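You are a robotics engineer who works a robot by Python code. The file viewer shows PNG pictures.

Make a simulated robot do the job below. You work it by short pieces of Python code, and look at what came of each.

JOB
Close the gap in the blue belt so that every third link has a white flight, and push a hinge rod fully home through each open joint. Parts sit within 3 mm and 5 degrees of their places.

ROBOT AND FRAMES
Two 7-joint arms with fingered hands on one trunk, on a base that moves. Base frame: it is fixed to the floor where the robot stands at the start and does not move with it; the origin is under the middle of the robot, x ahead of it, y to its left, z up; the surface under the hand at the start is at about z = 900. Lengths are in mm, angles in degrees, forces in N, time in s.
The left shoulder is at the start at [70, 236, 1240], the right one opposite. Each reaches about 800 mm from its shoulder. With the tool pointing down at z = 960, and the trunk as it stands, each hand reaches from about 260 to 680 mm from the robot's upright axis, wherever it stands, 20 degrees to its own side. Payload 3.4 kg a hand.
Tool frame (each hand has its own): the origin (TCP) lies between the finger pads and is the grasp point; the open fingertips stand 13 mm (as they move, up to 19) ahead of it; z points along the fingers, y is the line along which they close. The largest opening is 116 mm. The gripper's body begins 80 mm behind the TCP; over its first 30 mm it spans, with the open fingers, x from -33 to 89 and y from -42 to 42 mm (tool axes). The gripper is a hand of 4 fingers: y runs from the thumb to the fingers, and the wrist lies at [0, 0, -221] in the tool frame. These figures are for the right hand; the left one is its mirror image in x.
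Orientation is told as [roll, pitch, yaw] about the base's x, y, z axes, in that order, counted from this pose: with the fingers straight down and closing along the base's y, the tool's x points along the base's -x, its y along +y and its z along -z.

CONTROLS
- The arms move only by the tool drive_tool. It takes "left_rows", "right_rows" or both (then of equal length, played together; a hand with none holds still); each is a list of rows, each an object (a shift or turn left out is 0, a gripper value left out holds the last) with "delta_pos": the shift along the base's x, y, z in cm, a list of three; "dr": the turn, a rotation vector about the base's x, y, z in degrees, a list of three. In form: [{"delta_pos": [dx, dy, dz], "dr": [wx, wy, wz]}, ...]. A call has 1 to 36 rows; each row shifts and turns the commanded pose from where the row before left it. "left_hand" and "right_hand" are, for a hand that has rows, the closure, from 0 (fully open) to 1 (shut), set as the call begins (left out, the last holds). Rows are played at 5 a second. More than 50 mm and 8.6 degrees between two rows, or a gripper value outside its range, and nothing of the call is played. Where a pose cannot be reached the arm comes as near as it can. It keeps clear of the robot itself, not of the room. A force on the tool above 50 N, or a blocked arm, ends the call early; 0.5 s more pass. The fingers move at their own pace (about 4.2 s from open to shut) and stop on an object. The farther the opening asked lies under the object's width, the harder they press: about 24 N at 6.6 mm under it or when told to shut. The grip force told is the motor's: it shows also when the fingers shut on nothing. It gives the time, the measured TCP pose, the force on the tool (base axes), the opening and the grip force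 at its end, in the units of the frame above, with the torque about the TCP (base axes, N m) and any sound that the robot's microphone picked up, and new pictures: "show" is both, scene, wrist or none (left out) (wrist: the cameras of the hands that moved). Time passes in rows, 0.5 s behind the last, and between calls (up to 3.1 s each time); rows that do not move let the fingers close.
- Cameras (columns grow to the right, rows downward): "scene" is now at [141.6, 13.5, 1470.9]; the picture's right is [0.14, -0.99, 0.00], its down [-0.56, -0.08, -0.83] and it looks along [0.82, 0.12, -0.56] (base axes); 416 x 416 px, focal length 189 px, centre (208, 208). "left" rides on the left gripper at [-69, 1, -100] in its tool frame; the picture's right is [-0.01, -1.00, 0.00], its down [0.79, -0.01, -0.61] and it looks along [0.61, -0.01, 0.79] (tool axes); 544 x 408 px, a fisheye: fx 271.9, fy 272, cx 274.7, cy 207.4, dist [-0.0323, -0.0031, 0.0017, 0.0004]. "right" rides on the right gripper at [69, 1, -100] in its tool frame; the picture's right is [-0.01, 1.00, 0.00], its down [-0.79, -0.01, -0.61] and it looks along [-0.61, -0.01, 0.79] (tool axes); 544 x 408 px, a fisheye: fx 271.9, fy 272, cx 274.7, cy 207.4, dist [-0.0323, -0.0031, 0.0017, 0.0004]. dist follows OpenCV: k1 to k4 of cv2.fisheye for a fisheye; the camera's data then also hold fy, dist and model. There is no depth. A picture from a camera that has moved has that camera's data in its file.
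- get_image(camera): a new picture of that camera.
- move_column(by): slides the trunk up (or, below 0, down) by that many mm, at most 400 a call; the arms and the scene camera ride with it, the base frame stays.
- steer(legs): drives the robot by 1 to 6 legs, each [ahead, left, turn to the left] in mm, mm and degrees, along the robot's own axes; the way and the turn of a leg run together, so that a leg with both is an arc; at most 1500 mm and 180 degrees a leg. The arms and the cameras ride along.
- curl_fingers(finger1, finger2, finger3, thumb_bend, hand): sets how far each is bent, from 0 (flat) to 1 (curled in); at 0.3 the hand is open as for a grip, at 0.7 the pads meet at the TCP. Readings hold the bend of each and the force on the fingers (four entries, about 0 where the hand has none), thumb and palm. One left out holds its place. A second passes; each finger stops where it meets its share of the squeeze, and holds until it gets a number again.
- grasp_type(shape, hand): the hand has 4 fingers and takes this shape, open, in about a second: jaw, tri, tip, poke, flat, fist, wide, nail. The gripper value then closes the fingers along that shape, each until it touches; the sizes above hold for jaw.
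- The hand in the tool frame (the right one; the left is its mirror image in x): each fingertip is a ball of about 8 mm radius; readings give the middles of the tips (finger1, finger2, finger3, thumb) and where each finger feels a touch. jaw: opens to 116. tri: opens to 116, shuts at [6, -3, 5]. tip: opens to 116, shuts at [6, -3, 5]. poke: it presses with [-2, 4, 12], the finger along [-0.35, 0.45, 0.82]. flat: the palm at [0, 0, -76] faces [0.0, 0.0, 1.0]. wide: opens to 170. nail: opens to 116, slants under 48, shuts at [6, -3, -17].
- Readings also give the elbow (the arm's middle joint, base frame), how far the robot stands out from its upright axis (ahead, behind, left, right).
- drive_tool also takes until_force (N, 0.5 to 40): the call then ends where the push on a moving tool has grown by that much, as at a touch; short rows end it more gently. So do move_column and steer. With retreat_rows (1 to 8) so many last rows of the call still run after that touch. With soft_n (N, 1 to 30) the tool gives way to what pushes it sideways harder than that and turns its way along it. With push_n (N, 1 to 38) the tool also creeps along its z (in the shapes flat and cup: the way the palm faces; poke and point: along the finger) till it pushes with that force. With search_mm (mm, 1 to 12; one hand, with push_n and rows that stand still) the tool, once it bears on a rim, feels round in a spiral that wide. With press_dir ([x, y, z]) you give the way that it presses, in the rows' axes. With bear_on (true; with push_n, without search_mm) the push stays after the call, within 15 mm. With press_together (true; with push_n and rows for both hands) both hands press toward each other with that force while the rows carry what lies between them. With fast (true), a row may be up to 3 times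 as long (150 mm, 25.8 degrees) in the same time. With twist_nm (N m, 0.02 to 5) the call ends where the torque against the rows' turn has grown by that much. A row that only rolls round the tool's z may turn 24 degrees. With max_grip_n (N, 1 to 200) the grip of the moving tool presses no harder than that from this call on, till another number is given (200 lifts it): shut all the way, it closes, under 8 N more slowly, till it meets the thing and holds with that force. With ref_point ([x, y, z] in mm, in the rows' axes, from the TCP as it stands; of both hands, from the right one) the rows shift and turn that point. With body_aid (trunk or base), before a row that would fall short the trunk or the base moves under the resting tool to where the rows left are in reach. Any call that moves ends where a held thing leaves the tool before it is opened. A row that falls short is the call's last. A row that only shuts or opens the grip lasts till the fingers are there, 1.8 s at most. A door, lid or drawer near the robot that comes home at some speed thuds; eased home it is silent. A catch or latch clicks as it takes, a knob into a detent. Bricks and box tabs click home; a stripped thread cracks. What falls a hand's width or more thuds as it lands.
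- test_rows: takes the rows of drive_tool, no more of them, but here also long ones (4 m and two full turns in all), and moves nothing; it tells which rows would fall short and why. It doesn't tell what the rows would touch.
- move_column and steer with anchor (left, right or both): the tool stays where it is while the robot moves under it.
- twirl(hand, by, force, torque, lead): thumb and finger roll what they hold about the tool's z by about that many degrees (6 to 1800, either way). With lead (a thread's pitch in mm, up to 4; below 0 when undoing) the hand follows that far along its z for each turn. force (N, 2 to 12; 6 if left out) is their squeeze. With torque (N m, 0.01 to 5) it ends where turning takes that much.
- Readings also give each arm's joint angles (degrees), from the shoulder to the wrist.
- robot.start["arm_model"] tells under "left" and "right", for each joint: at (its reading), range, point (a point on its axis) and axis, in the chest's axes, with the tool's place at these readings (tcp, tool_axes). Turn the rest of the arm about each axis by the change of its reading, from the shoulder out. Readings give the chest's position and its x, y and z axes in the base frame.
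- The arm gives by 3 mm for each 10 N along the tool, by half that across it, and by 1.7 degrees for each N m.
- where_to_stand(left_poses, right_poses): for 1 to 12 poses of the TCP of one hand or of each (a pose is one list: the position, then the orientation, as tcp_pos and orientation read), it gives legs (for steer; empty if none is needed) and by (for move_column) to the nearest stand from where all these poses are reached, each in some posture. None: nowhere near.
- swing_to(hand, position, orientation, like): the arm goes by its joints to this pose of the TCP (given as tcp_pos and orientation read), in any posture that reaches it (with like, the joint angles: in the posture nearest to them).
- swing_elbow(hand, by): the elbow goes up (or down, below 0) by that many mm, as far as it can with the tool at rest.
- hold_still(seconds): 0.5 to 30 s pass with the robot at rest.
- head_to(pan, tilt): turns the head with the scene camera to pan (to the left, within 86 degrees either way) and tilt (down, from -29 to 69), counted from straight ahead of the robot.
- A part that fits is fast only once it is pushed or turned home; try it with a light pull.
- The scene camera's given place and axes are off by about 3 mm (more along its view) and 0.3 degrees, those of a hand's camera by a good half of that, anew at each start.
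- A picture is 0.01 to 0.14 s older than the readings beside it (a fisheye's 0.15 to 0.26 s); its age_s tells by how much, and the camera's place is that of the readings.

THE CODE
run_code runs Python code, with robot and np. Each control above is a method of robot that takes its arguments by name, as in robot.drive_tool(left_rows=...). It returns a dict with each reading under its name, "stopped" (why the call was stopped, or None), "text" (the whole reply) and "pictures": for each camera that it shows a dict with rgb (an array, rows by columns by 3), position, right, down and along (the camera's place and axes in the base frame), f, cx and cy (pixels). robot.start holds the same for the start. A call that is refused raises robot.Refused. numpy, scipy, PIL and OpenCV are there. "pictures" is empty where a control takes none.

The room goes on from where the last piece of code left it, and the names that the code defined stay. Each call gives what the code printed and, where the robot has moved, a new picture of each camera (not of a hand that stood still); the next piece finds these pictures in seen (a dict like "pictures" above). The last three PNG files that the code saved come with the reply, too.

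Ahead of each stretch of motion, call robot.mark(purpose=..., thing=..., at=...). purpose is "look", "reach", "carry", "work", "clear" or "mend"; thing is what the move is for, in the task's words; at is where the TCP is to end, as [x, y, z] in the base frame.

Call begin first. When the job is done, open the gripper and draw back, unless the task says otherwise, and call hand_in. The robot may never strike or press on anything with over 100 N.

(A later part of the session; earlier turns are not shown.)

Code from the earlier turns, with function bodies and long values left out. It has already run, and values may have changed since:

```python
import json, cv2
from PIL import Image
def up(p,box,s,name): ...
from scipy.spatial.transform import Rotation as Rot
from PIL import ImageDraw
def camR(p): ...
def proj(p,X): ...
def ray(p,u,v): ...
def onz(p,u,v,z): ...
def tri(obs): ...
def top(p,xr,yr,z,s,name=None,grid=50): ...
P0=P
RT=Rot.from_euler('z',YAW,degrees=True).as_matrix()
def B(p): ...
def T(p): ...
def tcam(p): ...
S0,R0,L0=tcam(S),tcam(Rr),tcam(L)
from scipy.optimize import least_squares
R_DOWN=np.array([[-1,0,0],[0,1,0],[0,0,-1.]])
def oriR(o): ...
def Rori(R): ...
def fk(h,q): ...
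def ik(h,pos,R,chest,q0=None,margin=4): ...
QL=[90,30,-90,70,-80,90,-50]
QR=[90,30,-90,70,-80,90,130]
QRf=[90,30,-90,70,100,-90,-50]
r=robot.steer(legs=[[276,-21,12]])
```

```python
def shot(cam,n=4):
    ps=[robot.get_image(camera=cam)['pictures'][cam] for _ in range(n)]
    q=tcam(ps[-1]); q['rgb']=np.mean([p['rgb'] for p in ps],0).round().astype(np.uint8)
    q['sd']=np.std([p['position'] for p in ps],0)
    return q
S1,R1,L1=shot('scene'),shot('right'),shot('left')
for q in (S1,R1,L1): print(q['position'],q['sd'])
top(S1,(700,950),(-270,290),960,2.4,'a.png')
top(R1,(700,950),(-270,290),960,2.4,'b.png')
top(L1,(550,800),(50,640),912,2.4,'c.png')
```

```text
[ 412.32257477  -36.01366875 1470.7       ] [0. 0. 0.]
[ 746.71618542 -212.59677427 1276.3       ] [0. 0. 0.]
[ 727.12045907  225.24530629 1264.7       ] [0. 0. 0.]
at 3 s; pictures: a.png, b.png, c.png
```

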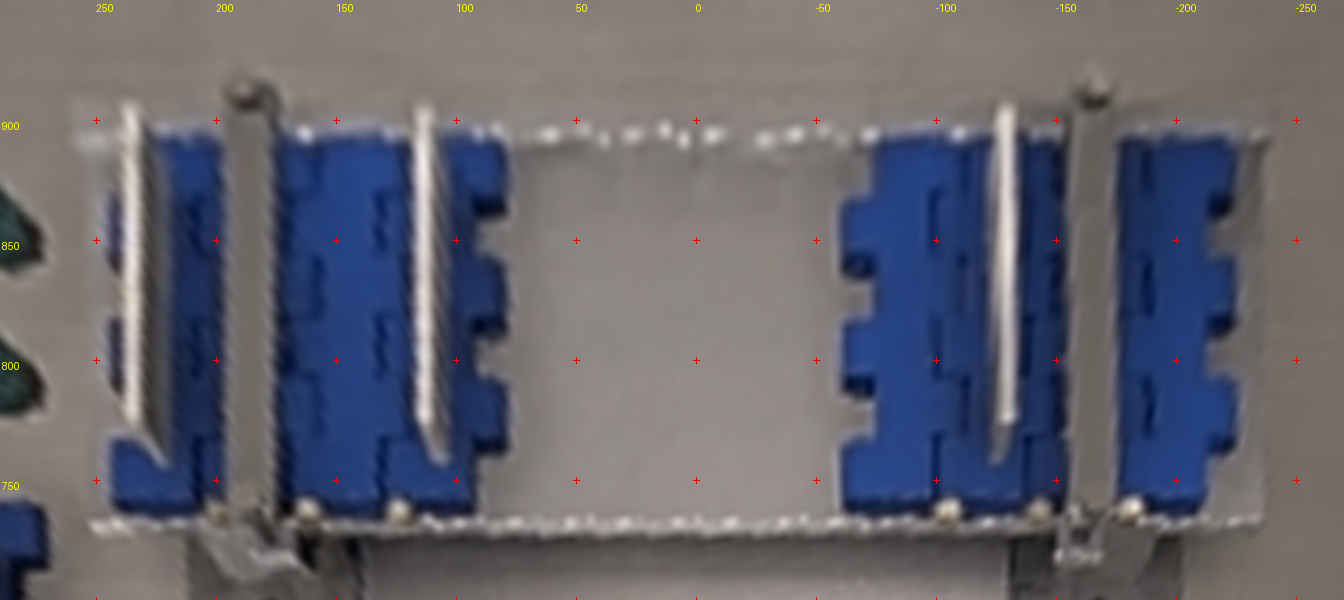

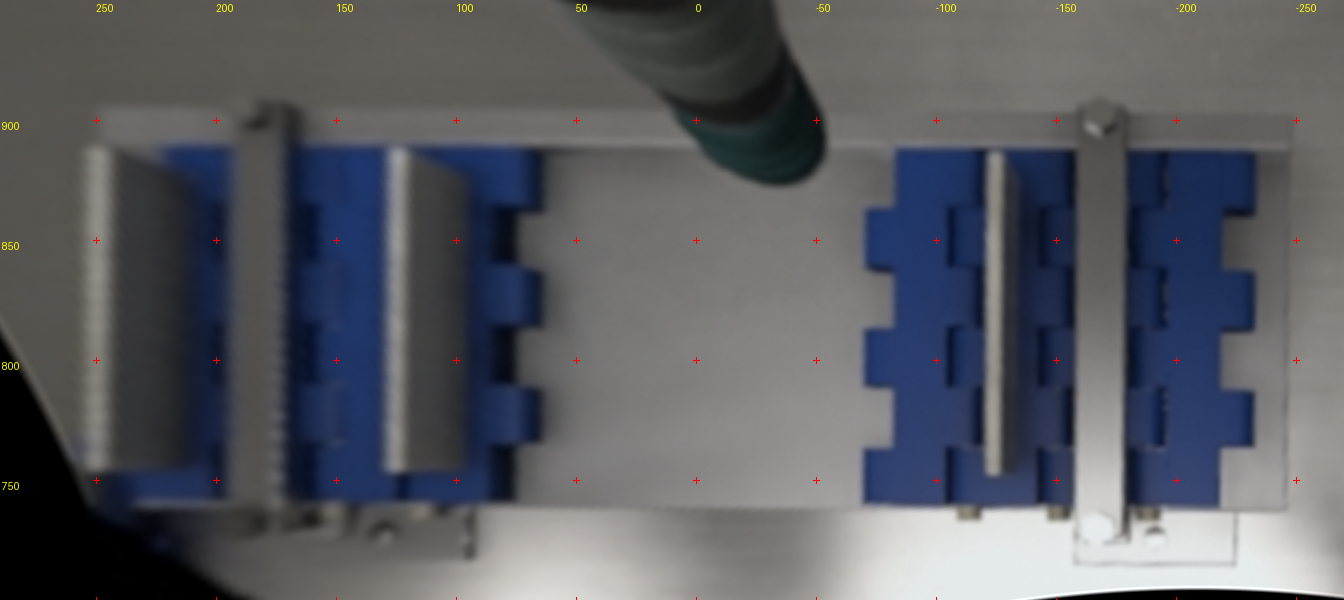

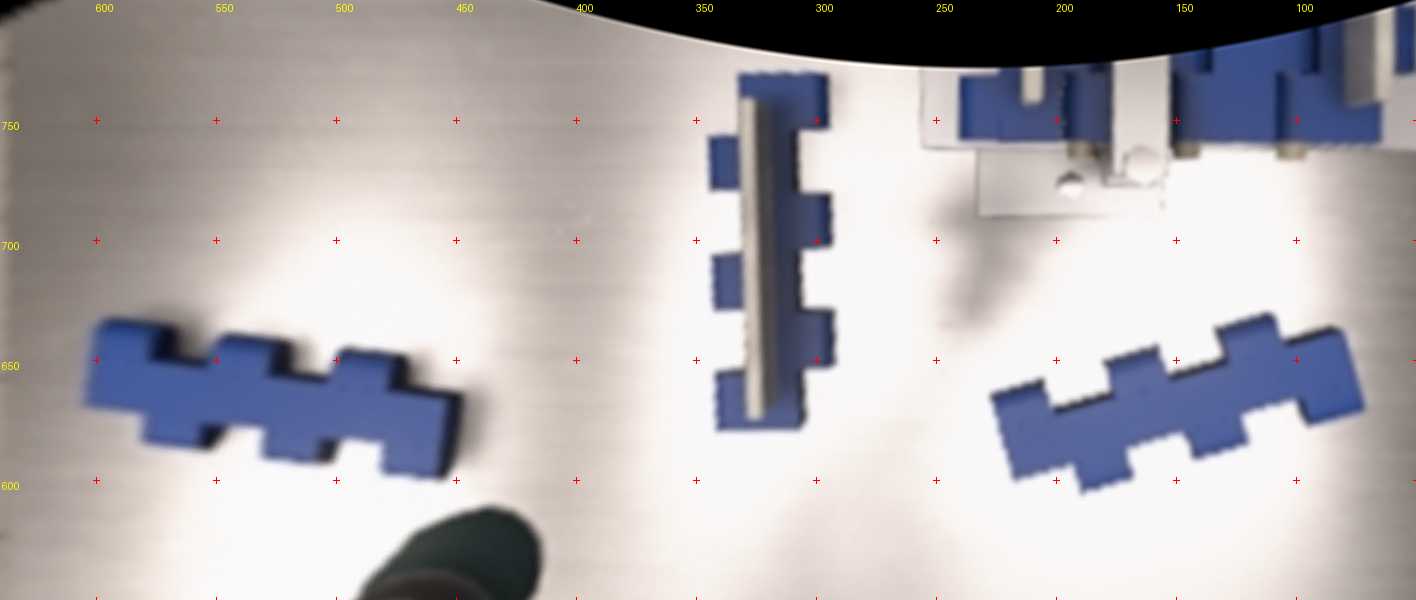

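```python
from scipy import ndimage as ndi
DIM=dict(p=38.0,t=12.0,W=150.0,c=0.75,b=12.0,r=6.0)
def parts(D=None):
    # link frame: x along the hinge, y along the belt, z up from the link's underside; +y side has the knuckle at -x end
    D=D or DIM; p,t,W,c,b,r=[D[k] for k in 'p t W c b r'.split()]
    out=[(-W/2,W/2,np.array([[-b,0],[b,0],[b,t],[-b,t]]))]
    an=np.radians(np.linspace(-90,90,13))
    for i in range(6):
        s=1 if i%2==0 else -1
        x0=-W/2+i*W/6+(c if i>0 else 0); x1=-W/2+(i+1)*W/6-(c if i<5 else 0)
        pr=np.r_[[[b,0]],np.c_[p/2+r*np.cos(an),t/2+t/2*np.sin(an)],[[b,t]]]*[s,1]
        out.append((x0,x1,pr))
    return out
def edgepts(D=None):
    Pp=[];Dd=[]
    for j,(x0,x1,pr) in enumerate(parts(D)):
        n=48 if j==0 else 8
        for k in range(len(pr)):
            for f in (np.arange(n)+.5)/n:
                if j>0 and (f<.1 or f>.9): continue
                if j==0 and not .1<(f*6)%1<.9: continue
                Pp.append([x0+(x1-x0)*f,*pr[k]]);Dd.append([1,0,0])
            a,b_=pr[k],pr[(k+1)%len(pr)]
            fs=((np.arange(8)+.5)/8 if k in(0,2) else [.3,.7]) if j==0 else ([.3,.55,.8] if k in (0,len(pr)-2) else ([] if k==len(pr)-1 else [.5]))
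            for f in fs:
                for x in (x0,x1):
                    Pp.append([x,*(a+(b_-a)*f)]);Dd.append([0,*((b_-a)/np.linalg.norm(b_-a))])
    return np.array(Pp),np.array(Dd,float)
def poseR(q): return Rot.from_euler('xyz',q[3:6],degrees=True).as_matrix()
def xf(q,X): return np.asarray(X,float)@poseR(q).T+np.asarray(q[:3])
SS=4
def mask(cam,poses,D=None):
    h,w=cam['rgb'].shape[:2]; m=np.zeros((h*SS,w*SS),np.uint8)
    for q in poses:
        for x0,x1,pr in parts(D):
            xs=np.linspace(x0,x1,int((x1-x0)/10)+2)
            for a,b_ in zip(xs[:-1],xs[1:]):
                V=np.r_[np.c_[np.full(len(pr),a),pr],np.c_[np.full(len(pr),b_),pr]]
                uv=((proj(cam,xf(q,V))+.5)*SS-.5)
                cv2.fillConvexPoly(m,cv2.convexHull((uv*16).round().astype(np.int32)),1,cv2.LINE_8,4)
    return m
def samp(img,uv): return ndi.map_coordinates(img,[uv[...,1],uv[...,0]],order=1,mode='nearest')
def matches(cam,q,others,w,D=None):
    Pp,Dd=edgepts(D); m=mask(cam,[q]+list(others),D)
    uv=proj(cam,xf(q,Pp)); d=proj(cam,xf(q,Pp+Dd*.5))-uv; ln=np.linalg.norm(d,axis=1); d/=ln[:,None]+1e-9
    n=np.c_[-d[:,1],d[:,0]]
    ms=lambda x: ndi.map_coordinates(m,[(x[:,1]+.5)*SS-.5,(x[:,0]+.5)*SS-.5],order=0,cval=1)
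    a=(ms(uv+n*.4)==0)&(ms(uv+n*3.5)==0); b_=(ms(uv-n*.4)==0)&(ms(uv-n*3.5)==0)
    n[b_]*=-1; h,wd=cam['rgb'].shape[:2]
    ok=(a^b_)&(uv[:,0]>5)&(uv[:,0]<wd-5)&(uv[:,1]>4)&(uv[:,1]<h-5)
    if 'occ' in cam: ok&=samp(cam['occ'].astype(float),uv)<.1
    idx=np.where(ok)[0]; img=cam['rgb'].astype(float); Rc=img[...,0]
    ts=np.arange(-w,w+.01,.25); I=[];Tg=[];N=[]
    for i in idx:
        pts=uv[i]+ts[:,None]*n[i]
        g=sum(samp(Rc,pts+n[i]+d[i]*s)-samp(Rc,pts-n[i]+d[i]*s) for s in(-.7,0,.7))/3
        g=ndi.gaussian_filter1d(g,1.5); k=g.argmax()
        if k in(0,len(ts)-1) or g[k]<14: continue
        off=.5*(g[k-1]-g[k+1])/(g[k-1]-2*g[k]+g[k+1]-1e-9)*.25
        e=uv[i]+(ts[k]+off)*n[i]
        ci=np.array([samp(img[...,c],(e-2.5*n[i])[None])[0] for c in range(3)]); co=np.array([samp(img[...,c],(e+3*n[i])[None])[0] for c in range(3)])
        if ci[2]<ci[1]*1.15+3 or co[2]>co[0]*1.3: continue
        I.append(i);Tg.append(e);N.append(n[i])
    return np.array(I,int),np.array(Tg).reshape(-1,2),np.array(N).reshape(-1,2)
def fit(cams,q0,free=(0,1,5),ks=(0,),others=(),ws=(6,4,2.5,2),dims=(),verbose=True):
    # ks: the places (in pitches along y) of links that ride on this pose
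    q=np.array(q0,float); D=dict(DIM); bias=0; free=list(free)
    sub=lambda q,k,D: np.r_[xf(q,[0,k*D['p'],0]),q[3:]]
    for w in ws:
        M=[(c,k,matches(c,sub(q,k,D),[sub(q,j,D) for j in ks if j!=k]+list(others),w,D)) for c in cams for k in ks]
        def un(x):
            qq=q.copy(); qq[free]=x[:len(free)]; DD=dict(D)
            for j,kk in enumerate(dims): DD[kk]=x[len(free)+j]
            return qq,DD,x[-1]
        E0=edgepts(D)[0]
        def f(x):
            qq,DD,bi=un(x); E=edgepts(DD)[0] if dims else E0
            return np.concatenate([((proj(c,xf(sub(qq,k,DD),E[I]))-Tg)*N).sum(1)+bi for c,k,(I,Tg,N) in M if len(I)]+[[bi*1.0]])
        s=least_squares(f,np.r_[q[free],[D[k] for k in dims],bias],loss='cauchy',f_scale=max(.4,w/5))
        q,D,bias=un(s.x)
    if verbose: print('fit',q.round(2),{k:round(D[k],2) for k in dims},'bias %.2f n %d mad %.2f'%(bias,len(s.fun),np.median(abs(s.fun))))
    return q
def overlay(cam,poses,name,s=3,box=None,pts=()):
    h,w=cam['rgb'].shape[:2]; box=box or (0,0,w,h)
    im=Image.fromarray(cam['rgb']).crop(box); im=im.resize((im.width*s,im.height*s),Image.BICUBIC); d=ImageDraw.Draw(im)
    for q in poses:
        cs,_=cv2.findContours(mask(cam,[q]),cv2.RETR_LIST,cv2.CHAIN_APPROX_SIMPLE)
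        for c in cs:
            c=((c[:,0]+.5)/SS-box[:2])*s-.5; d.line([tuple(x) for x in np.r_[c,c[:1]]],fill=(255,255,0))
    for X in pts:
        u,v=(proj(cam,np.array(X,float))+.5-box[:2])*s-.5; d.line([u-5,v,u+5,v],fill=(255,0,0)); d.line([u,v-5,u,v+5],fill=(255,0,0))
    im.save(name)
P1=fit([R0],[592,-193,900,0,0,86.5],free=(0,1,2,5)); fit([S1],P1); fit([L1],P1)
P2=fit([L1],[632,150,900,0,0,105],free=(0,1,2,5)); fit([S1],P2); fit([R0],P2)
P3=fit([L1],[635,528,900,0,0,82],free=(0,1,2,5)); fit([S1],P3)
PF=fit([L1],[695,319,900,0,0,1],free=(0,1,2,5)); fit([S1],PF)
KS=(2.5,3.5,4.5,5.5,-2.5,-3.5,-4.5,-5.5)
BELT=fit([R1],[815,0,948,0,0,0],free=(0,1,2,5),ks=KS,dims=('p',)); fit([S1],BELT,ks=KS,free=(0,1,2,5)); fit([R0],BELT,ks=KS,free=(0,1,2,5));fit([L1],BELT,ks=KS,free=(0,1,2,5))
fit([R0,R1,L1],BELT,ks=KS,free=(0,1,2,5),dims=('p','W','b','c','t'))
fit([R0,L1],P2,free=(0,1,2,5),dims=('p','W','b','c','t'))
overlay(L1,[P1,P2,P3,PF],'a.png',3,(30,0,544,180))
```

```text
fit [ 595.16 -193.41  897.28    0.      0.     86.11] {} bias 0.01 n 278 mad 0.25
fit [ 600.61 -185.77  897.28    0.      0.     86.63] {} bias 0.19 n 272 mad 0.21
fit [ 595.97 -193.07  897.28    0.      0.     86.75] {} bias 0.29 n 219 mad 0.15
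fit [630.72 148.9  899.98   0.     0.   105.88] {} bias -0.10 n 273 mad 0.28
fit [632.17 153.92 899.98   0.     0.   106.34] {} bias 0.18 n 292 mad 0.25
fit [628.66 143.32 899.98   0.     0.   106.07] {} bias 0.19 n 245 mad 0.20
fit [631.91 530.33 898.72   0.     0.    82.56] {} bias 0.12 n 261 mad 0.17
fit [632.01 537.74 898.72   0.     0.    83.02] {} bias 0.31 n 240 mad 0.15
fit [695.   319.8  899.45   0.     0.     0.98] {} bias -0.06 n 244 mad 0.29
fit [696.36 326.3  899.45   0.     0.     1.87] {} bias 0.14 n 200 mad 0.15
fit [ 8.1501e+02  3.1900e+00  9.4488e+02  0.0000e+00  0.0000e+00 -3.6000e-01] {'p': np.float64(38.4)} bias 0.11 n 661 mad 0.28
fit [8.1416e+02 9.0900e+00 9.5271e+02 0.0000e+00 0.0000e+00 4.0000e-02] {} bias 0.01 n 638 mad 0.17
fit [ 8.1052e+02 -3.2800e+00  9.4995e+02  0.0000e+00  0.0000e+00 -4.5000e-01] {} bias -0.08 n 389 mad 0.17
fit [ 8.1450e+02  3.7800e+00  9.5147e+02  0.0000e+00  0.0000e+00 -1.4000e-01] {} bias 0.51 n 248 mad 0.19
fit [ 8.1411e+02  1.2800e+00  9.4901e+02  0.0000e+00  0.0000e+00 -2.2000e-01] {'p': np.float64(37.98), 'W': np.float64(148.57), 'b': np.float64(10.6), 'c': np.float64(1.39), 't': np.float64(9.11)} bias 0.62 n 1254 mad 0.27
fit [630.   148.18 895.29   0.     0.   106.29] {'p': np.float64(40.04), 'W': np.float64(151.12), 'b': np.float64(10.98), 'c': np.float64(0.74), 't': np.float64(14.85)} bias -0.32 n 484 mad 0.15
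at 3 s; pictures: a.png
```

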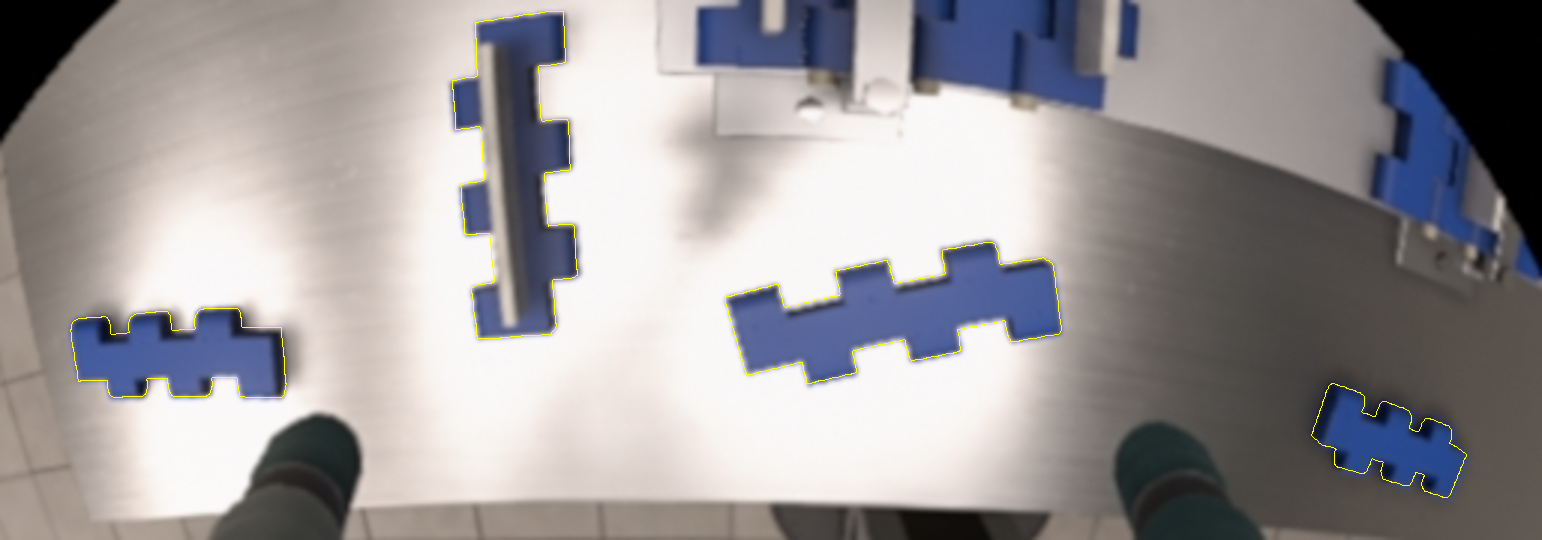

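```python
ST={}
def upd(r):
    ST.update({k:v for k,v in r.items() if k not in('pictures',)}); return r
upd(r)
def tcp(h): return T(ST[h+'_tcp_pos']), RT.T@oriR(ST[h+'_orientation'])
def rep(h,r=None):
    p,R=tcp(h)
    print(h,'t',ST['time_s'],'tcp',p.round(1),Rori(R).round(1),'F',T(ST[h+'_force']).round(1),'M',T(ST[h+'_moment']).round(2),'w',ST[h+'_gripper_width'],'g',ST[h+'_grip_force'],'stop',ST.get('stopped'))
    print('  tips',ST[h+'_fingertips'],'ff',ST[h+'_finger forces'],'bend',ST[h+'_bend'],'q',ST[h+'_joint angles'])
    for l in ST['text'].split('\n'):
        if any(s in l.lower() for s in('sound','touch','short','click','thud','note','slid','held','went','felt')): print('  >',l)
def mark(purpose,thing,at): robot.mark(purpose=purpose,thing=thing,at=[float(x) for x in B(at).round(1)])
mark('reach','plain link',xf(P2,[12,-21,12]))
upd(robot.grasp_type(shape='tip',hand='left')); rep('left')
print(ST['text'])
```

```text
left t 3.6 tcp [ 656.6  224.3 1165.7] [0.1 0.  0.1] F [ 0.  -0.4  0.2] M [-0.02  0.01  0.03] w 116.0 g 0.0 stop None
  tips [[-18.3, 66.1, 5.2], [19.0, 66.1, 4.4], [18.8, -65.9, 4.9], [-19.2, -66.7, 5.4]] ff [0.0, 0.0, 0.0, 0.0, 0.1, 0.1] bend [0.3, 0.3, 0.3, 0.3] q [-12.7, 127.1, 28.2, 117.5, -52.7, 83.2, -51.2]
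time_s: 3.6
left_tcp_pos: [595.6, 355.9, 1165.7]
left_orientation: [0.1, 0.0, 12.1]
left_force: [0.1, -0.4, 0.2]
left_moment: [-0.02, 0.01, 0.03]
left_gripper_width: 116.0
left_grip_force: 0.0
left_shape: tip
left_bend: [0.3, 0.3, 0.3, 0.3]
left_finger forces: [0.0, 0.0, 0.0, 0.0, 0.1, 0.1]
left_fingertips: [[-18.3, 66.1, 5.2], [19.0, 66.1, 4.4], [18.8, -65.9, 4.9], [-19.2, -66.7, 5.4]]
left_joint angles: [-12.7, 127.1, 28.2, 117.5, -52.7, 83.2, -51.2]
left_elbow: [312.4, 471.5, 1406.8]
right_tcp_pos: [839.9, -40.2, 1176.8]
right_orientation: [-0.2, 0.1, 12.0]
right_force: [-0.1, -0.7, 0.3]
right_moment: [0.01, -0.03, -0.01]
right_gripper_width: 115.9
right_grip_force: 0.1
right_shape: jaw
right_bend: [0.3, 0.3, 0.3, 0.3]
right_finger forces: [0.0, 0.0, 0.0, 0.0, 0.0, 0.0]
right_fingertips: [[19.2, 66.0, 5.2], [-19.6, 66.3, 4.0], [-19.2, -65.7, 5.0], [19.5, -66.4, 5.3]]
right_joint angles: [107.7, 29.6, -88.5, 71.4, -78.4, 104.4, 133.5]
right_elbow: [649.2, -269.0, 1316.5]
trunk travel left (down, up): [-747.0, 193.0]
robot x, y, heading: [272.9, 4.4, 12.2]
stands out: [595.0, 263.0, 524.0, 411.0]
chest position: [275.2, 8.0, 1241.0]
chest axes: [[0.9781, 0.2081, -0.0025], [-0.2081, 0.9781, -0.0005], [0.0023, 0.001, 1.0]]
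head pan, tilt: [8.3, 34.0]
at 4 s; pictures: scene
```

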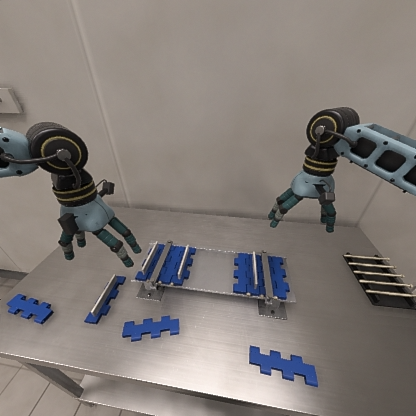

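```python
def toolcam(p,pos,R):
    q=dict(p); q['position']=R.T@(p['position']-pos)
    for k in('right','down','along'): q[k]=R.T@p[k]
    return q
for h in('left','right'):
    for st,pic in((robot.start,P0[h]),(ST,robot.get_image(camera=h)['pictures'][h])):
        c=toolcam(pic,np.array(st[h+'_tcp_pos']),oriR(st[h+'_orientation'])); print(h,c['position'].round(2),camR(c).round(4).tolist())
def ballring(c,X,r=8):
    d=np.array(X)-c['position'];Ln=np.linalg.norm(d);d/=Ln;a=np.cross(d,[1,0,0.1]);a/=np.linalg.norm(a);b=np.cross(d,a)
    t=np.linspace(0,2*np.pi,41)[:,None]; return proj(c,X+(a*np.cos(t)+b*np.sin(t))*r/np.sqrt(1-(r/Ln)**2))
for h,nm,im0 in(('left','a.png',L1),('right','b.png',R1)):
    pic=robot.get_image(camera=h)['pictures'][h]
    c=toolcam(pic,np.array(ST[h+'_tcp_pos']),oriR(ST[h+'_orientation']))
    box=(80,120,470,290);s=4
    im=Image.fromarray(im0['rgb']).crop(box); im=im.resize((im.width*s,im.height*s),Image.BICUBIC); d=ImageDraw.Draw(im)
    for X in ST[h+'_fingertips']:
        d.line([tuple(x) for x in (ballring(c,np.array(X))+.5-box[:2])*s-.5],fill=(255,255,0))
    im.save(nm)
def handR(h,yaw,tilt):
    return Rot.from_euler('yz',[tilt if h=='left' else -tilt,yaw],degrees=True).as_matrix()@R_DOWN
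ch=np.array([272,-49,1241.])
for h,q0,pos,yaw in[('left',QL,(650,140,915),16),('left',QL,(650,140,1030),16),('left',QL,(802,50,965),-90),('left',QL,(802,40,1030),-90),('left',QL,(640,515,915),-8),('left',QL,(640,515,1030),-8),('left',QL,(827,-45,965),90),('right',QR,(585,-180,915),-4),('right',QR,(802,12,965),90)]:
    q,e=ik(h,np.array(pos,float),handR(h,yaw,25),ch,q0); print(h,pos,yaw,q.round(),round(e,1))
```

```text
left [ -69.1    1.  -101.8] [[-0.0108, -0.9999, -0.0002], [0.7941, -0.0084, -0.6076], [0.6076, -0.0068, 0.7943]]
left [ -69.07   -0.11 -101.1 ] [[-0.0086, -0.9999, -0.0032], [0.7947, -0.0049, -0.607], [0.6069, -0.0077, 0.7947]]
right [ 68.35  -0.43 -99.86] [[-0.0088, 1.0, 0.0025], [-0.7938, -0.0054, -0.6083], [-0.6082, -0.0074, 0.7938]]
right [ 69.33  -0.57 -99.58] [[-0.0079, 1.0, -0.0042], [-0.7947, -0.0088, -0.607], [-0.6069, -0.0014, 0.7948]]
left (650, 140, 915) 16 [ 79.  49. -99.  98. -77.  85. -27.] 0.0
left (650, 140, 1030) 16 [ 91.  52. -93. 104. -67.  97. -22.] 0.0
left (802, 50, 965) -90 [  91.    5. -107.   63.  -95.   96. -123.] 0.0
left (802, 40, 1030) -90 [  97.    5. -103.   63.  -92.  103. -124.] 0.0
left (640, 515, 915) -8 [  81.   71. -103.   64.  -90.   94. -105.] 0.0
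left (640, 515, 1030) -8 [  96.   76. -100.   70.  -93.  111. -104.] 0.0
left (827, -45, 965) 90 [ 82.  20. -91.  67. -77.  65.  43.] 0.0
right (585, -180, 915) -4 [  26.   41.  -65.  140. -160.  107.  168.] 19.5
right (802, 12, 965) 90 [ 78.  12. -86.  68. -86.  66.  52.] 0.0
at 4 s; pictures: a.png, b.png
```

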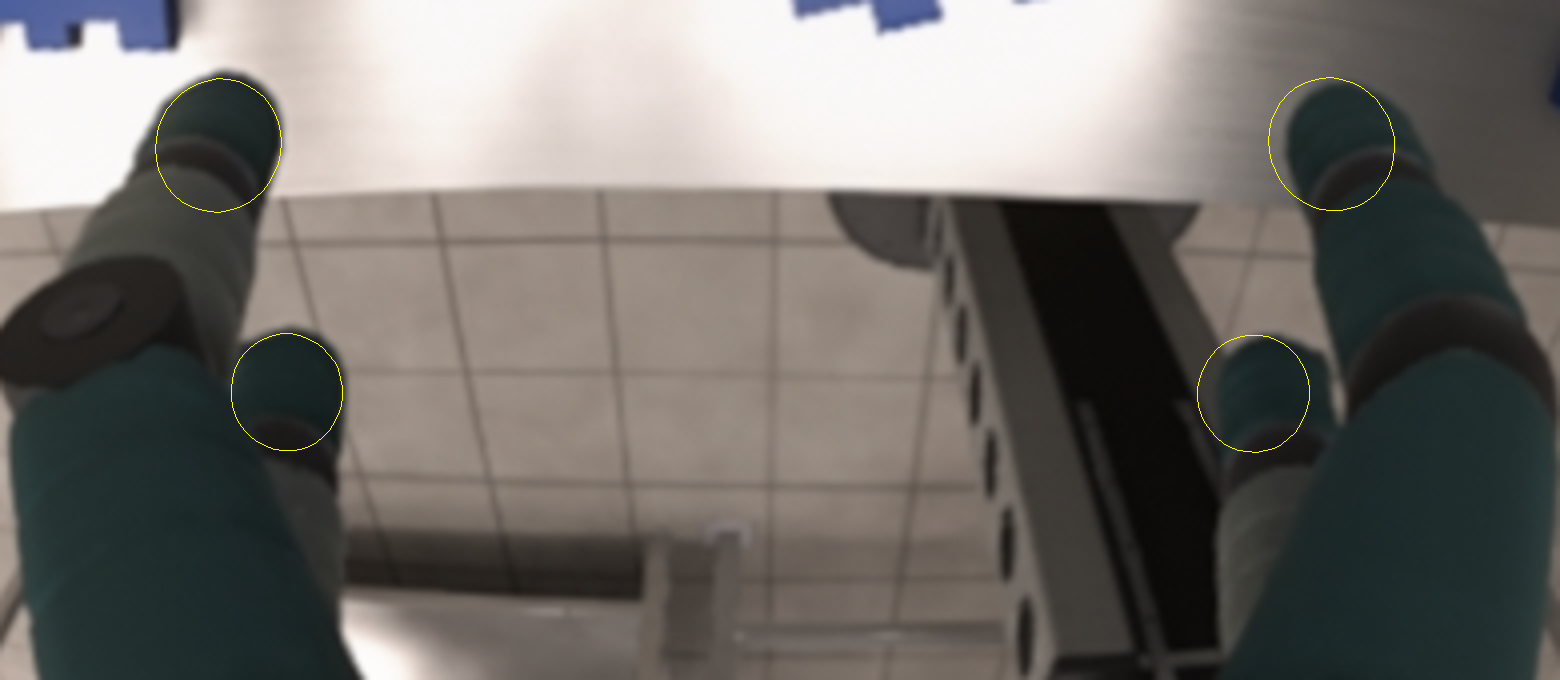

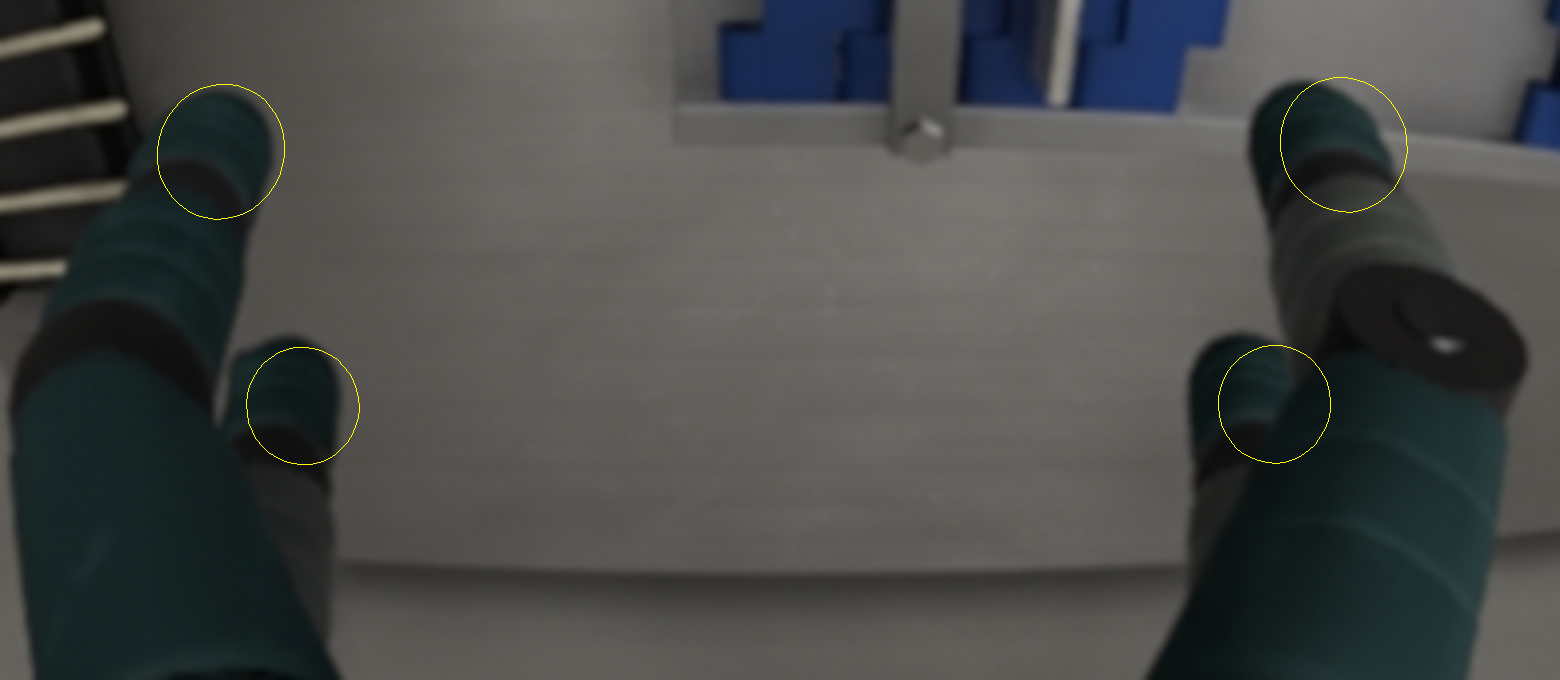

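```python
for h,o in(('left',L1),('right',R1),('scene',S1)):
    rr=robot.get_image(camera=h); p=tcam(rr['pictures'][h]); print(h,p['position']-o['position'],p['along']-o['along'],p['right']-o['right'])
print(rr['text']); print(rr.keys())
print(robot.start['text'][-1500:])
```

```text
left [-1.46485349 -1.11991261  2.1       ] [ 0.00156267  0.00109912 -0.0012    ] [-8.03309250e-04  6.85145926e-05 -6.00000000e-04]
right [-2.68635403 -1.57591307  0.2       ] [0.0024137 0.0017361 0.0018   ] [0.     0.     0.0021]
scene [-1.8854127  -0.21264752  0.3       ] [8.24100419e-04 2.93001675e-05 1.10000000e-03] [-2.07911691e-05 -9.78147601e-05  1.00000000e-04]
taken
dict_keys(['stopped', 'text', 'taken', 'pictures'])
time_s: 0.0
left_tcp_pos: [386.9, 274.4, 1165.6]
left_orientation: [0.0, 0.0, 0.0]
left_force: [0.2, 0.5, -0.4]
left_moment: [-0.01, 0.03, 0.01]
left_gripper_width: 116.0
left_grip_force: 0.0
left_shape: jaw
left_bend: [0.3, 0.3, 0.3, 0.3]
left_finger forces: [0.1, 0.0, 0.0, 0.1, 0.0, 0.2]
left_fingertips: [[-18.3, 66.1, 5.2], [19.0, 66.1, 4.4], [18.8, -65.9, 4.9], [-19.2, -66.7, 5.4]]
left_joint angles: [-12.7, 127.1, 28.2, 117.6, -52.8, 83.1, -51.2]
left_elbow: [134.7, 443.5, 1407.0]
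right_tcp_pos: [544.6, -164.6, 1176.5]
right_orientation: [0.1, 0.2, 0.0]
right_force: [0.2, -0.6, 0.0]
right_moment: [0.01, 0.01, 0.03]
right_gripper_width: 115.9
right_grip_force: 0.0
right_shape: jaw
right_bend: [0.3, 0.3, 0.3, 0.3]
right_finger forces: [0.0, 0.1, 0.0, 0.1, 0.1, 0.0]
right_fingertips: [[19.2, 66.0, 5.2], [-19.6, 66.3, 4.0], [-19.2, -65.7, 5.0], [19.5, -66.4, 5.3]]
right_joint angles: [107.7, 29.6, -88.5, 71.4, -78.4, 104.4, 133.5]
right_elbow: [308.7, -346.6, 1315.8]
trunk travel left (down, up): [-747.0, 193.0]
robot x, y, heading: [2.7, 2.5, 0.2]
stands out: [595.0, 263.0, 525.0, 411.0]
chest position: [3.7, 0.3, 1240.7]
chest axes: [[1.0, 0.0, -0.0027], [0.0, 1.0, -0.0005], [0.0027, 0.0005, 1.0]]
head pan, tilt: [8.3, 34.0]
at 4 s; pictures: none, as the robot has not moved
```

```python
def orth(M):
    u,s,vt=np.linalg.svd(np.array(M)); return u@vt
CAM={'left':dict(position=np.array([-69.1,.8,-100.5]),R=orth([[-.0097,-1,-.0017],[.7944,-.007,-.6073],[.6073,-.0072,.7945]])),
     'right':dict(position=np.array([69.,.5,-100.]),R=orth([[-.0083,1,-.0005],[-.7943,-.007,-.6076],[-.6076,-.0052,.7943]]))}
def mkcam(h,rgb,pos=np.zeros(3),R=np.eye(3)):
    c=dict(P0[h]); c['rgb']=rgb; c['position']=pos+R@CAM[h]['position']
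    c['right'],c['down'],c['along']=[R@a for a in CAM[h]['R']]; return c
TIP0={'right':np.array([[19,66,5],[-19,66,5],[-19,-66,5],[19,-66,5.]])}; TIP0['left']=TIP0['right']*[-1,1,1]
def tipedges(c,X,angs,w=7):
    ring=ballring(c,X); ce=proj(c,X); out=[]; Rc=c['rgb'][...,0].astype(float); ts=np.arange(-w,w,.25)
    for e in ring[:-1]:
        n=(e-ce)/np.linalg.norm(e-ce); a=np.degrees(np.arctan2(-n[1],n[0]*(1 if ce[0]<272 else -1)))
        if not angs[0]<a<angs[1]: continue
        pts=e+ts[:,None]*n; g=ndi.gaussian_filter1d(samp(Rc,pts+n)-samp(Rc,pts-n),2); k=g.argmax()
        if 0<k<len(ts)-1 and g[k]>10: out.append(pts[k])
    return out
for h,im in(('left',P0['left']),('left',L1),('right',P0['right']),('right',R1)):
    c=mkcam(h,im['rgb'])
    for it in range(2):
        E=[(X,ray(c,*e)) for X in TIP0[h] for e in tipedges(c,X,(-5,100))]
        f=lambda x:[np.linalg.norm(np.cross(X-x[:3],d))-x[3] for X,d in E]
        s=least_squares(f,np.r_[c['position'],8],loss='soft_l1',f_scale=.3); c['position']=s.x[:3]
    s2=least_squares(lambda x:f(np.r_[x,8]),s.x[:3],loss='soft_l1',f_scale=.3)
    print(h,s.x.round(2),np.std(s.fun).round(2),len(E),s2.x.round(2))
```

```text
left [ -67.76    1.35 -100.84    6.99] 0.17 48 [-67.65   1.33 -98.88]
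left [ -67.81    1.33 -100.95    6.95] 0.16 48 [-67.71   1.31 -98.92]
right [  70.54    3.39 -103.69    7.19] 0.78 48 [  70.52    3.43 -102.24]
right [  70.43    3.31 -103.56    7.16] 0.18 48 [  70.24    3.28 -101.89]
at 4 s; pictures: none, as the robot has not moved
```

```python
CAM['left']['position']=np.array([-67.7,1.3,-99.9]); CAM['right']['position']=np.array([70.4,3.3,-102.7])
CMD={'left':tcp('left'),'right':tcp('right')}
def swing(h,pos,R,like):
    r=upd(robot.swing_to(hand=h,position=[float(x) for x in B(pos)],orientation=[float(x) for x in Rori(RT@R)],like=[float(x) for x in like]))
    CMD[h]=(np.array(pos,float),R) if not r['stopped'] else tcp(h); rep(h); return r
from scipy.spatial.transform import Slerp
def plan(h,wps,vmax=40,wmax=7.5,n=None,blend=.12,start=None):
    # wps: list of (pos,R); corners are rounded, speed eases in and out
    W=[start or CMD[h]]+[(np.array(p,float),R) for p,R in wps]
    Ps=np.array([w[0] for w in W]); Rs=Rot.from_matrix([w[1] for w in W])
    c=np.maximum(np.maximum(np.linalg.norm(np.diff(Ps,axis=0),axis=1)/vmax,np.degrees((Rs[1:]*Rs[:-1].inv()).magnitude())/wmax),1e-6)
    s=np.r_[0,np.cumsum(c)]; tot=s[-1]
    if n is None: n=int(np.ceil(tot+(1.0 if tot>1.5 else 0)))
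    wt=np.ones(n)
    if n>2: wt[0]=wt[-1]=.5
    t=np.r_[0,np.cumsum(wt)]/wt.sum()*tot; t[-1]=tot
    at=lambda t: np.c_[[np.interp(t,s,Ps[:,k]) for k in range(3)]].T
    hw=np.minimum(np.minimum(t,tot-t),min(blend*tot,1.0))
    Pn=np.mean([at(t+f*hw) for f in np.linspace(-1,1,9)],0); Rn=Slerp(s,Rs)(t)
    rows=[dict(delta_pos=[float(x) for x in B(Pn[i+1]-Pn[i])/10],dr=[float(x) for x in B((Rn[i+1]*Rn[i].inv()).as_rotvec(degrees=True))]) for i in range(n)]
    return rows,W[-1]
def move(h,wps,g=None,vmax=40,wmax=7.5,n=None,still=0,pre=0,test=False,blend=.12,**kw):
    rows,end=plan(h,wps,vmax,wmax,n,blend) if wps else ([],CMD[h])
    z=dict(delta_pos=[0,0,0]); rows=[z]*pre+rows+[z]*still
    if test: print(len(rows),robot.test_rows(**{h+'_rows':rows})['text']); return
    a={h+'_rows':rows}
    if g is not None: a[h+'_hand']=float(g)
    r=upd(robot.drive_tool(**a,**kw)); CMD[h]=end if not r['stopped'] else tcp(h); rep(h)
    print('  cmd',end[0].round(1),Rori(end[1]).round(1),len(rows),'rows'); return r
VIEWS=[]
def look(h,n=4,use='read'):
    q=shot(h,n); p,R=tcp(h) if use=='read' else CMD[h]
    c=mkcam(h,q['rgb'],p,R); c.update(h=h,tp=p,tR=R,cmd=CMD[h],read=tcp(h),given=q,tips=np.array(ST[h+'_fingertips'])); VIEWS.append(c); return c
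P2=np.array([630,148.5,900,0,0,106.]); P3=np.array([631,530,900,0,0,82.6]); PF=np.array([694,319.5,900,0,0,1.]); P1=np.array([595,-192,900,0,0,86.4]); BELT=np.array([814,3,950,0,0,-.2])
def grasp_pose(h,q,pinch,up=0,loc=(-12.5,-21,9),tilt=25):
    R=handR(h,q[5]-90 if h=='left' else q[5]+90,tilt)
    return xf(q,loc)+[0,0,up]-R@np.array(pinch,float),R
p,R=grasp_pose('left',P2,[-16,0,5],165)
q,e=ik('left',p,R,ch,QL); print(p,q,e)
swing('left',p,R,q)
```

```text
[ 641.72401293  138.85806366 1085.29343112] [ 96.52832592  52.97990288 -90.25429317 105.36008048 -61.00567616
 102.37412494 -18.05382203] 0.0023664302178558164
left t 7.4 tcp [ 643.   136.6 1084.8] [-0.1 25.2 16.2] F [ 0.5 -0.5  0.2] M [-0.   -0.02  0.  ] w 116.0 g 0.0 stop None
  tips [[-18.3, 66.1, 5.2], [19.0, 66.1, 4.4], [18.8, -65.9, 4.9], [-19.2, -66.7, 5.4]] ff [0.0, 0.0, 0.0, 0.1, 0.0, 0.0] bend [0.3, 0.3, 0.3, 0.3] q [98.4, 53.4, -92.0, 106.2, -60.1, 101.5, -17.9]
at 7 s; pictures: scene, left
```

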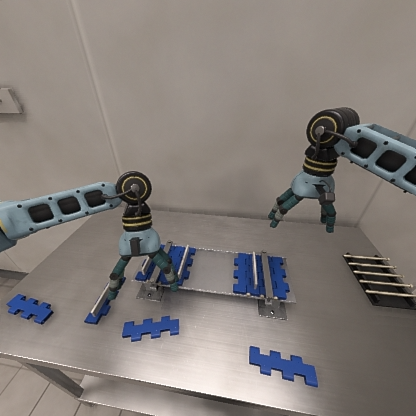

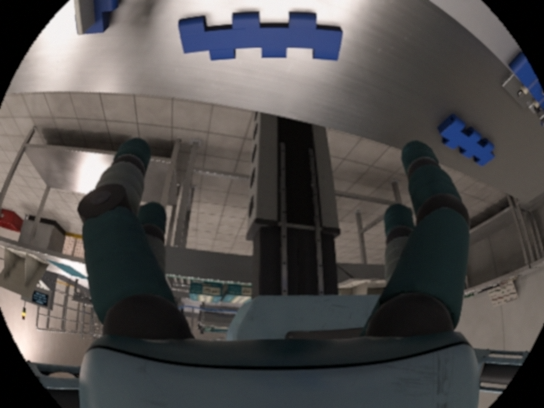

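```python
c=look('left'); fit([c],P2,free=(0,1,2,5)); P2=fit([c],P2)
p,R=grasp_pose('left',P2,[-16,0,5],28,loc=(12.5,21,9),tilt=5)
move('left',[(p,R)],g=.27,vmax=25,still=1)
c=look('left'); fit([c],P2,free=(0,1,2,5)); q=fit([c],P2); overlay(c,[q],'a.png',3,(0,0,544,300),pts=[c['tp']+c['tR']@t for t in c['tips']])
```

```text
fit [627.61 146.72 900.05   0.     0.   106.04] {} bias 0.07 n 238 mad 0.29
fit [627.61 146.73 900.     0.     0.   106.03] {} bias 0.08 n 238 mad 0.29
left t 9.4 tcp [589.6 147.4 943. ] [ 0.1  5.1 16.1] F [-0.4 -0.  -0.2] M [-0.01 -0.03 -0.03] w 84.4 g 0.1 stop None
  tips [[-19.5, 49.3, 5.6], [19.6, 49.0, 5.2], [18.9, -50.5, 5.5], [-19.0, -48.9, 4.8]] ff [0.0, 0.1, 0.0, 0.0, 0.0, 0.0] bend [0.41, 0.41, 0.41, 0.41] q [87.9, 65.0, -104.6, 134.1, -97.2, 79.4, -4.4]
  cmd [589.1 148.7 943.4] [ 0.  5. 16.] 9 rows
fit [628.68 148.64 899.96   0.     0.   106.4 ] {} bias 0.50 n 128 mad 0.25
fit [628.7  148.69 900.     0.     0.   106.39] {} bias 0.41 n 120 mad 0.18
at 9 s; pictures: scene, left, a.png
```

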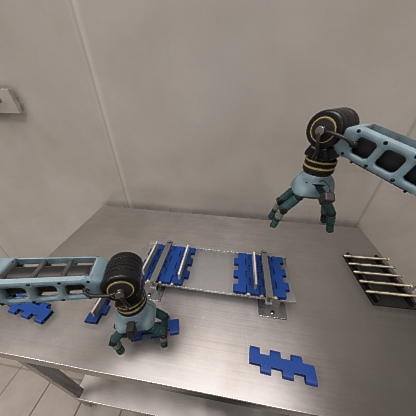

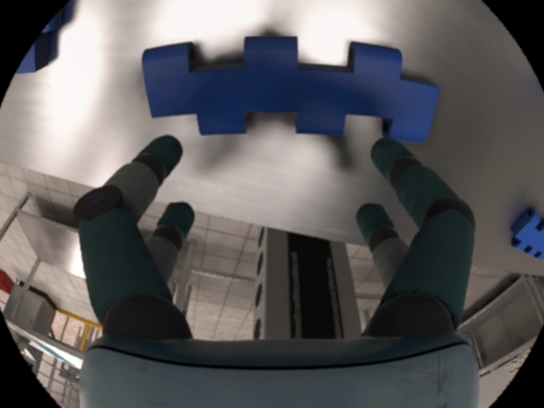

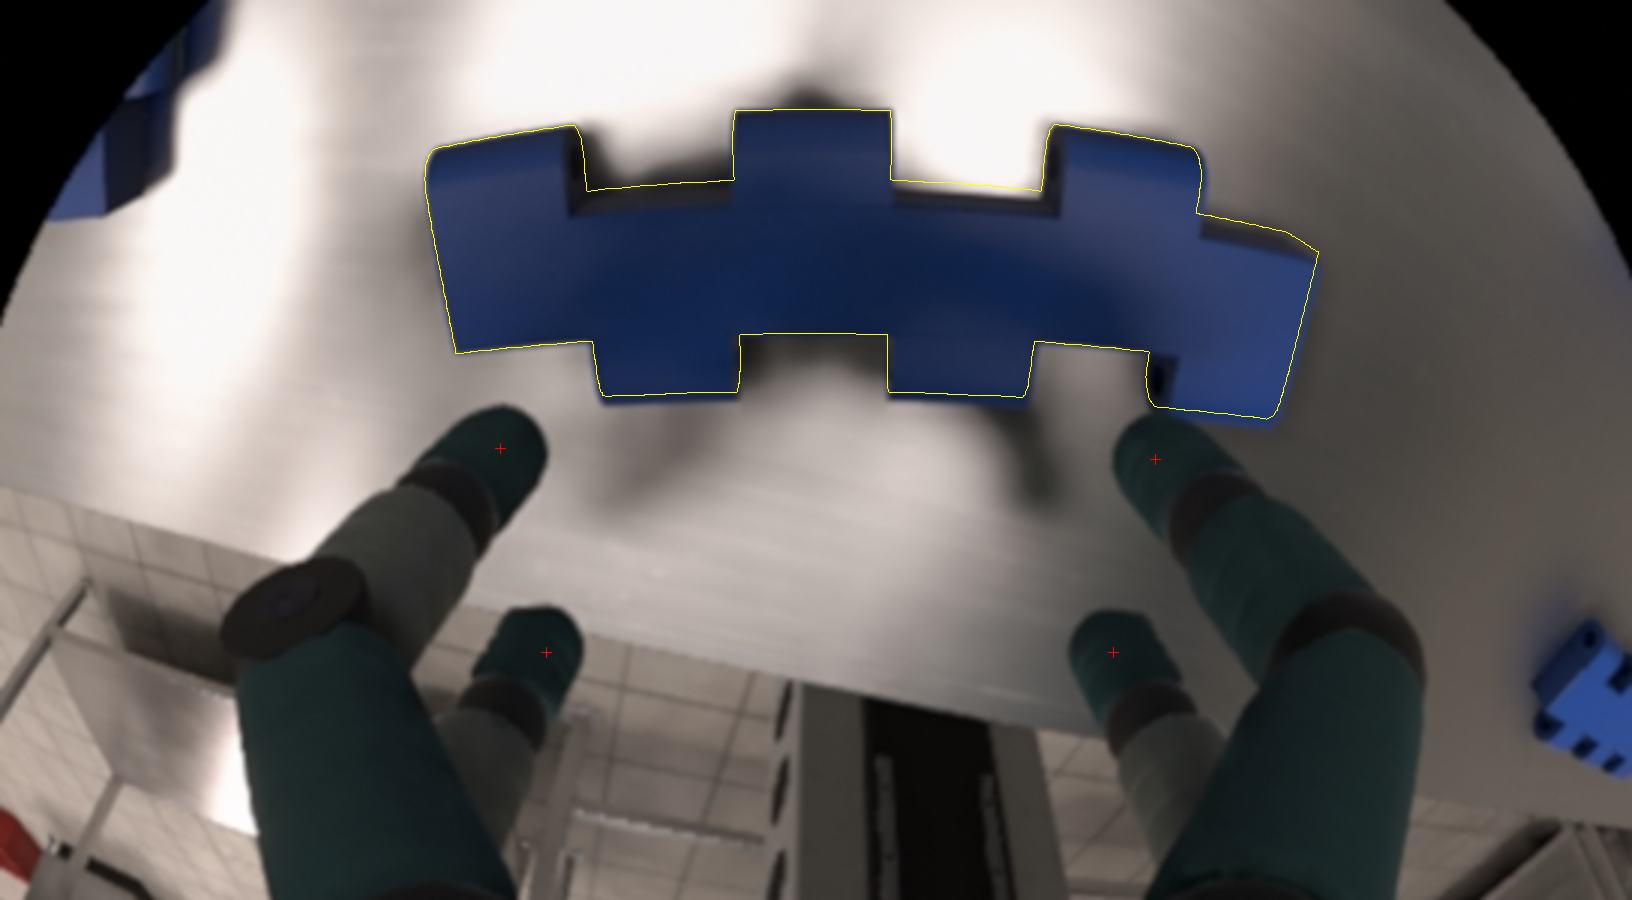

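```python
import inspect
def matches(cam,q,others,w,D=None):
    Pp,Dd=edgepts(D); m=mask(cam,[q]+list(others),D)
    uv=proj(cam,xf(q,Pp)); d=proj(cam,xf(q,Pp+Dd*.5))-uv; ln=np.linalg.norm(d,axis=1); d/=ln[:,None]+1e-9
    n=np.c_[-d[:,1],d[:,0]]
    ms=lambda x: ndi.map_coordinates(m,[(x[:,1]+.5)*SS-.5,(x[:,0]+.5)*SS-.5],order=0,cval=1)
    a=(ms(uv+n*.4)==0)&(ms(uv+n*3.5)==0); b_=(ms(uv-n*.4)==0)&(ms(uv-n*3.5)==0)
    n[b_]*=-1; h,wd=cam['rgb'].shape[:2]
    ok=(a^b_)&(uv[:,0]>5)&(uv[:,0]<wd-5)&(uv[:,1]>4)&(uv[:,1]<h-5)
    if 'occ' in cam: ok&=samp(cam['occ'].astype(float),uv)<.1
    idx=np.where(ok)[0]; img=cam['rgb'].astype(float); Rc=img[...,0]-.3*img[...,2]
    ts=np.arange(-w,w+.01,.25); I=[];Tg=[];N=[]
    for i in idx:
        pts=uv[i]+ts[:,None]*n[i]
        g=sum(samp(Rc,pts+n[i]+d[i]*s)-samp(Rc,pts-n[i]+d[i]*s) for s in(-1,0,1))/3
        g=ndi.gaussian_filter1d(g,2); k=g.argmax()
        if k in(0,len(ts)-1) or g[k]<6: continue
        off=.5*(g[k-1]-g[k+1])/(g[k-1]-2*g[k]+g[k+1]-1e-9)*.25
        e=uv[i]+(ts[k]+off)*n[i]
        ci=np.array([samp(img[...,c],(e-3*n[i])[None])[0] for c in range(3)]); co=np.array([samp(img[...,c],(e+3.5*n[i])[None])[0] for c in range(3)])
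        if ci[2]<ci[1]*1.1+2 or co[2]>co[0]*1.3: continue
        I.append(i);Tg.append(e);N.append(n[i])
    return np.array(I,int),np.array(Tg).reshape(-1,2),np.array(N).reshape(-1,2)
fit([c],q,free=(0,1,2,5),dims=('r','b','c','t'));fit([c],q,free=(0,1,2,5),dims=('r','b','c'))
fit([VIEWS[0]],P2,free=(0,1,2,5),dims=('r','b','c','t'))
def zoom(c,box,s,name,gam=1):
    a=(255*(c['rgb']/255.)**gam).astype(np.uint8); im=Image.fromarray(a).crop(box); im.resize((im.width*s,im.height*s),Image.BICUBIC).save(name)
zoom(c,(330,20,460,160),7,'a.png',.6); zoom(c,(495,195,544,265),12,'b.png',.6); zoom(VIEWS[0],(420,40,544,180),7,'c.png',.7)
```

```text
fit [628.16 148.37 899.3    0.     0.   106.38] {'r': np.float64(7.1), 'b': np.float64(11.22), 'c': np.float64(0.38), 't': np.float64(14.18)} bias -0.52 n 183 mad 0.15
fit [628.13 148.34 900.5    0.     0.   106.39] {'r': np.float64(6.68), 'b': np.float64(11.05), 'c': np.float64(0.59)} bias 0.39 n 198 mad 0.15
fit [627.69 146.75 898.95   0.     0.   106.63] {'r': np.float64(7.34), 'b': np.float64(11.24), 'c': np.float64(0.49), 't': np.float64(14.12)} bias -0.49 n 222 mad 0.12
at 9 s; pictures: a.png, b.png, c.png
```

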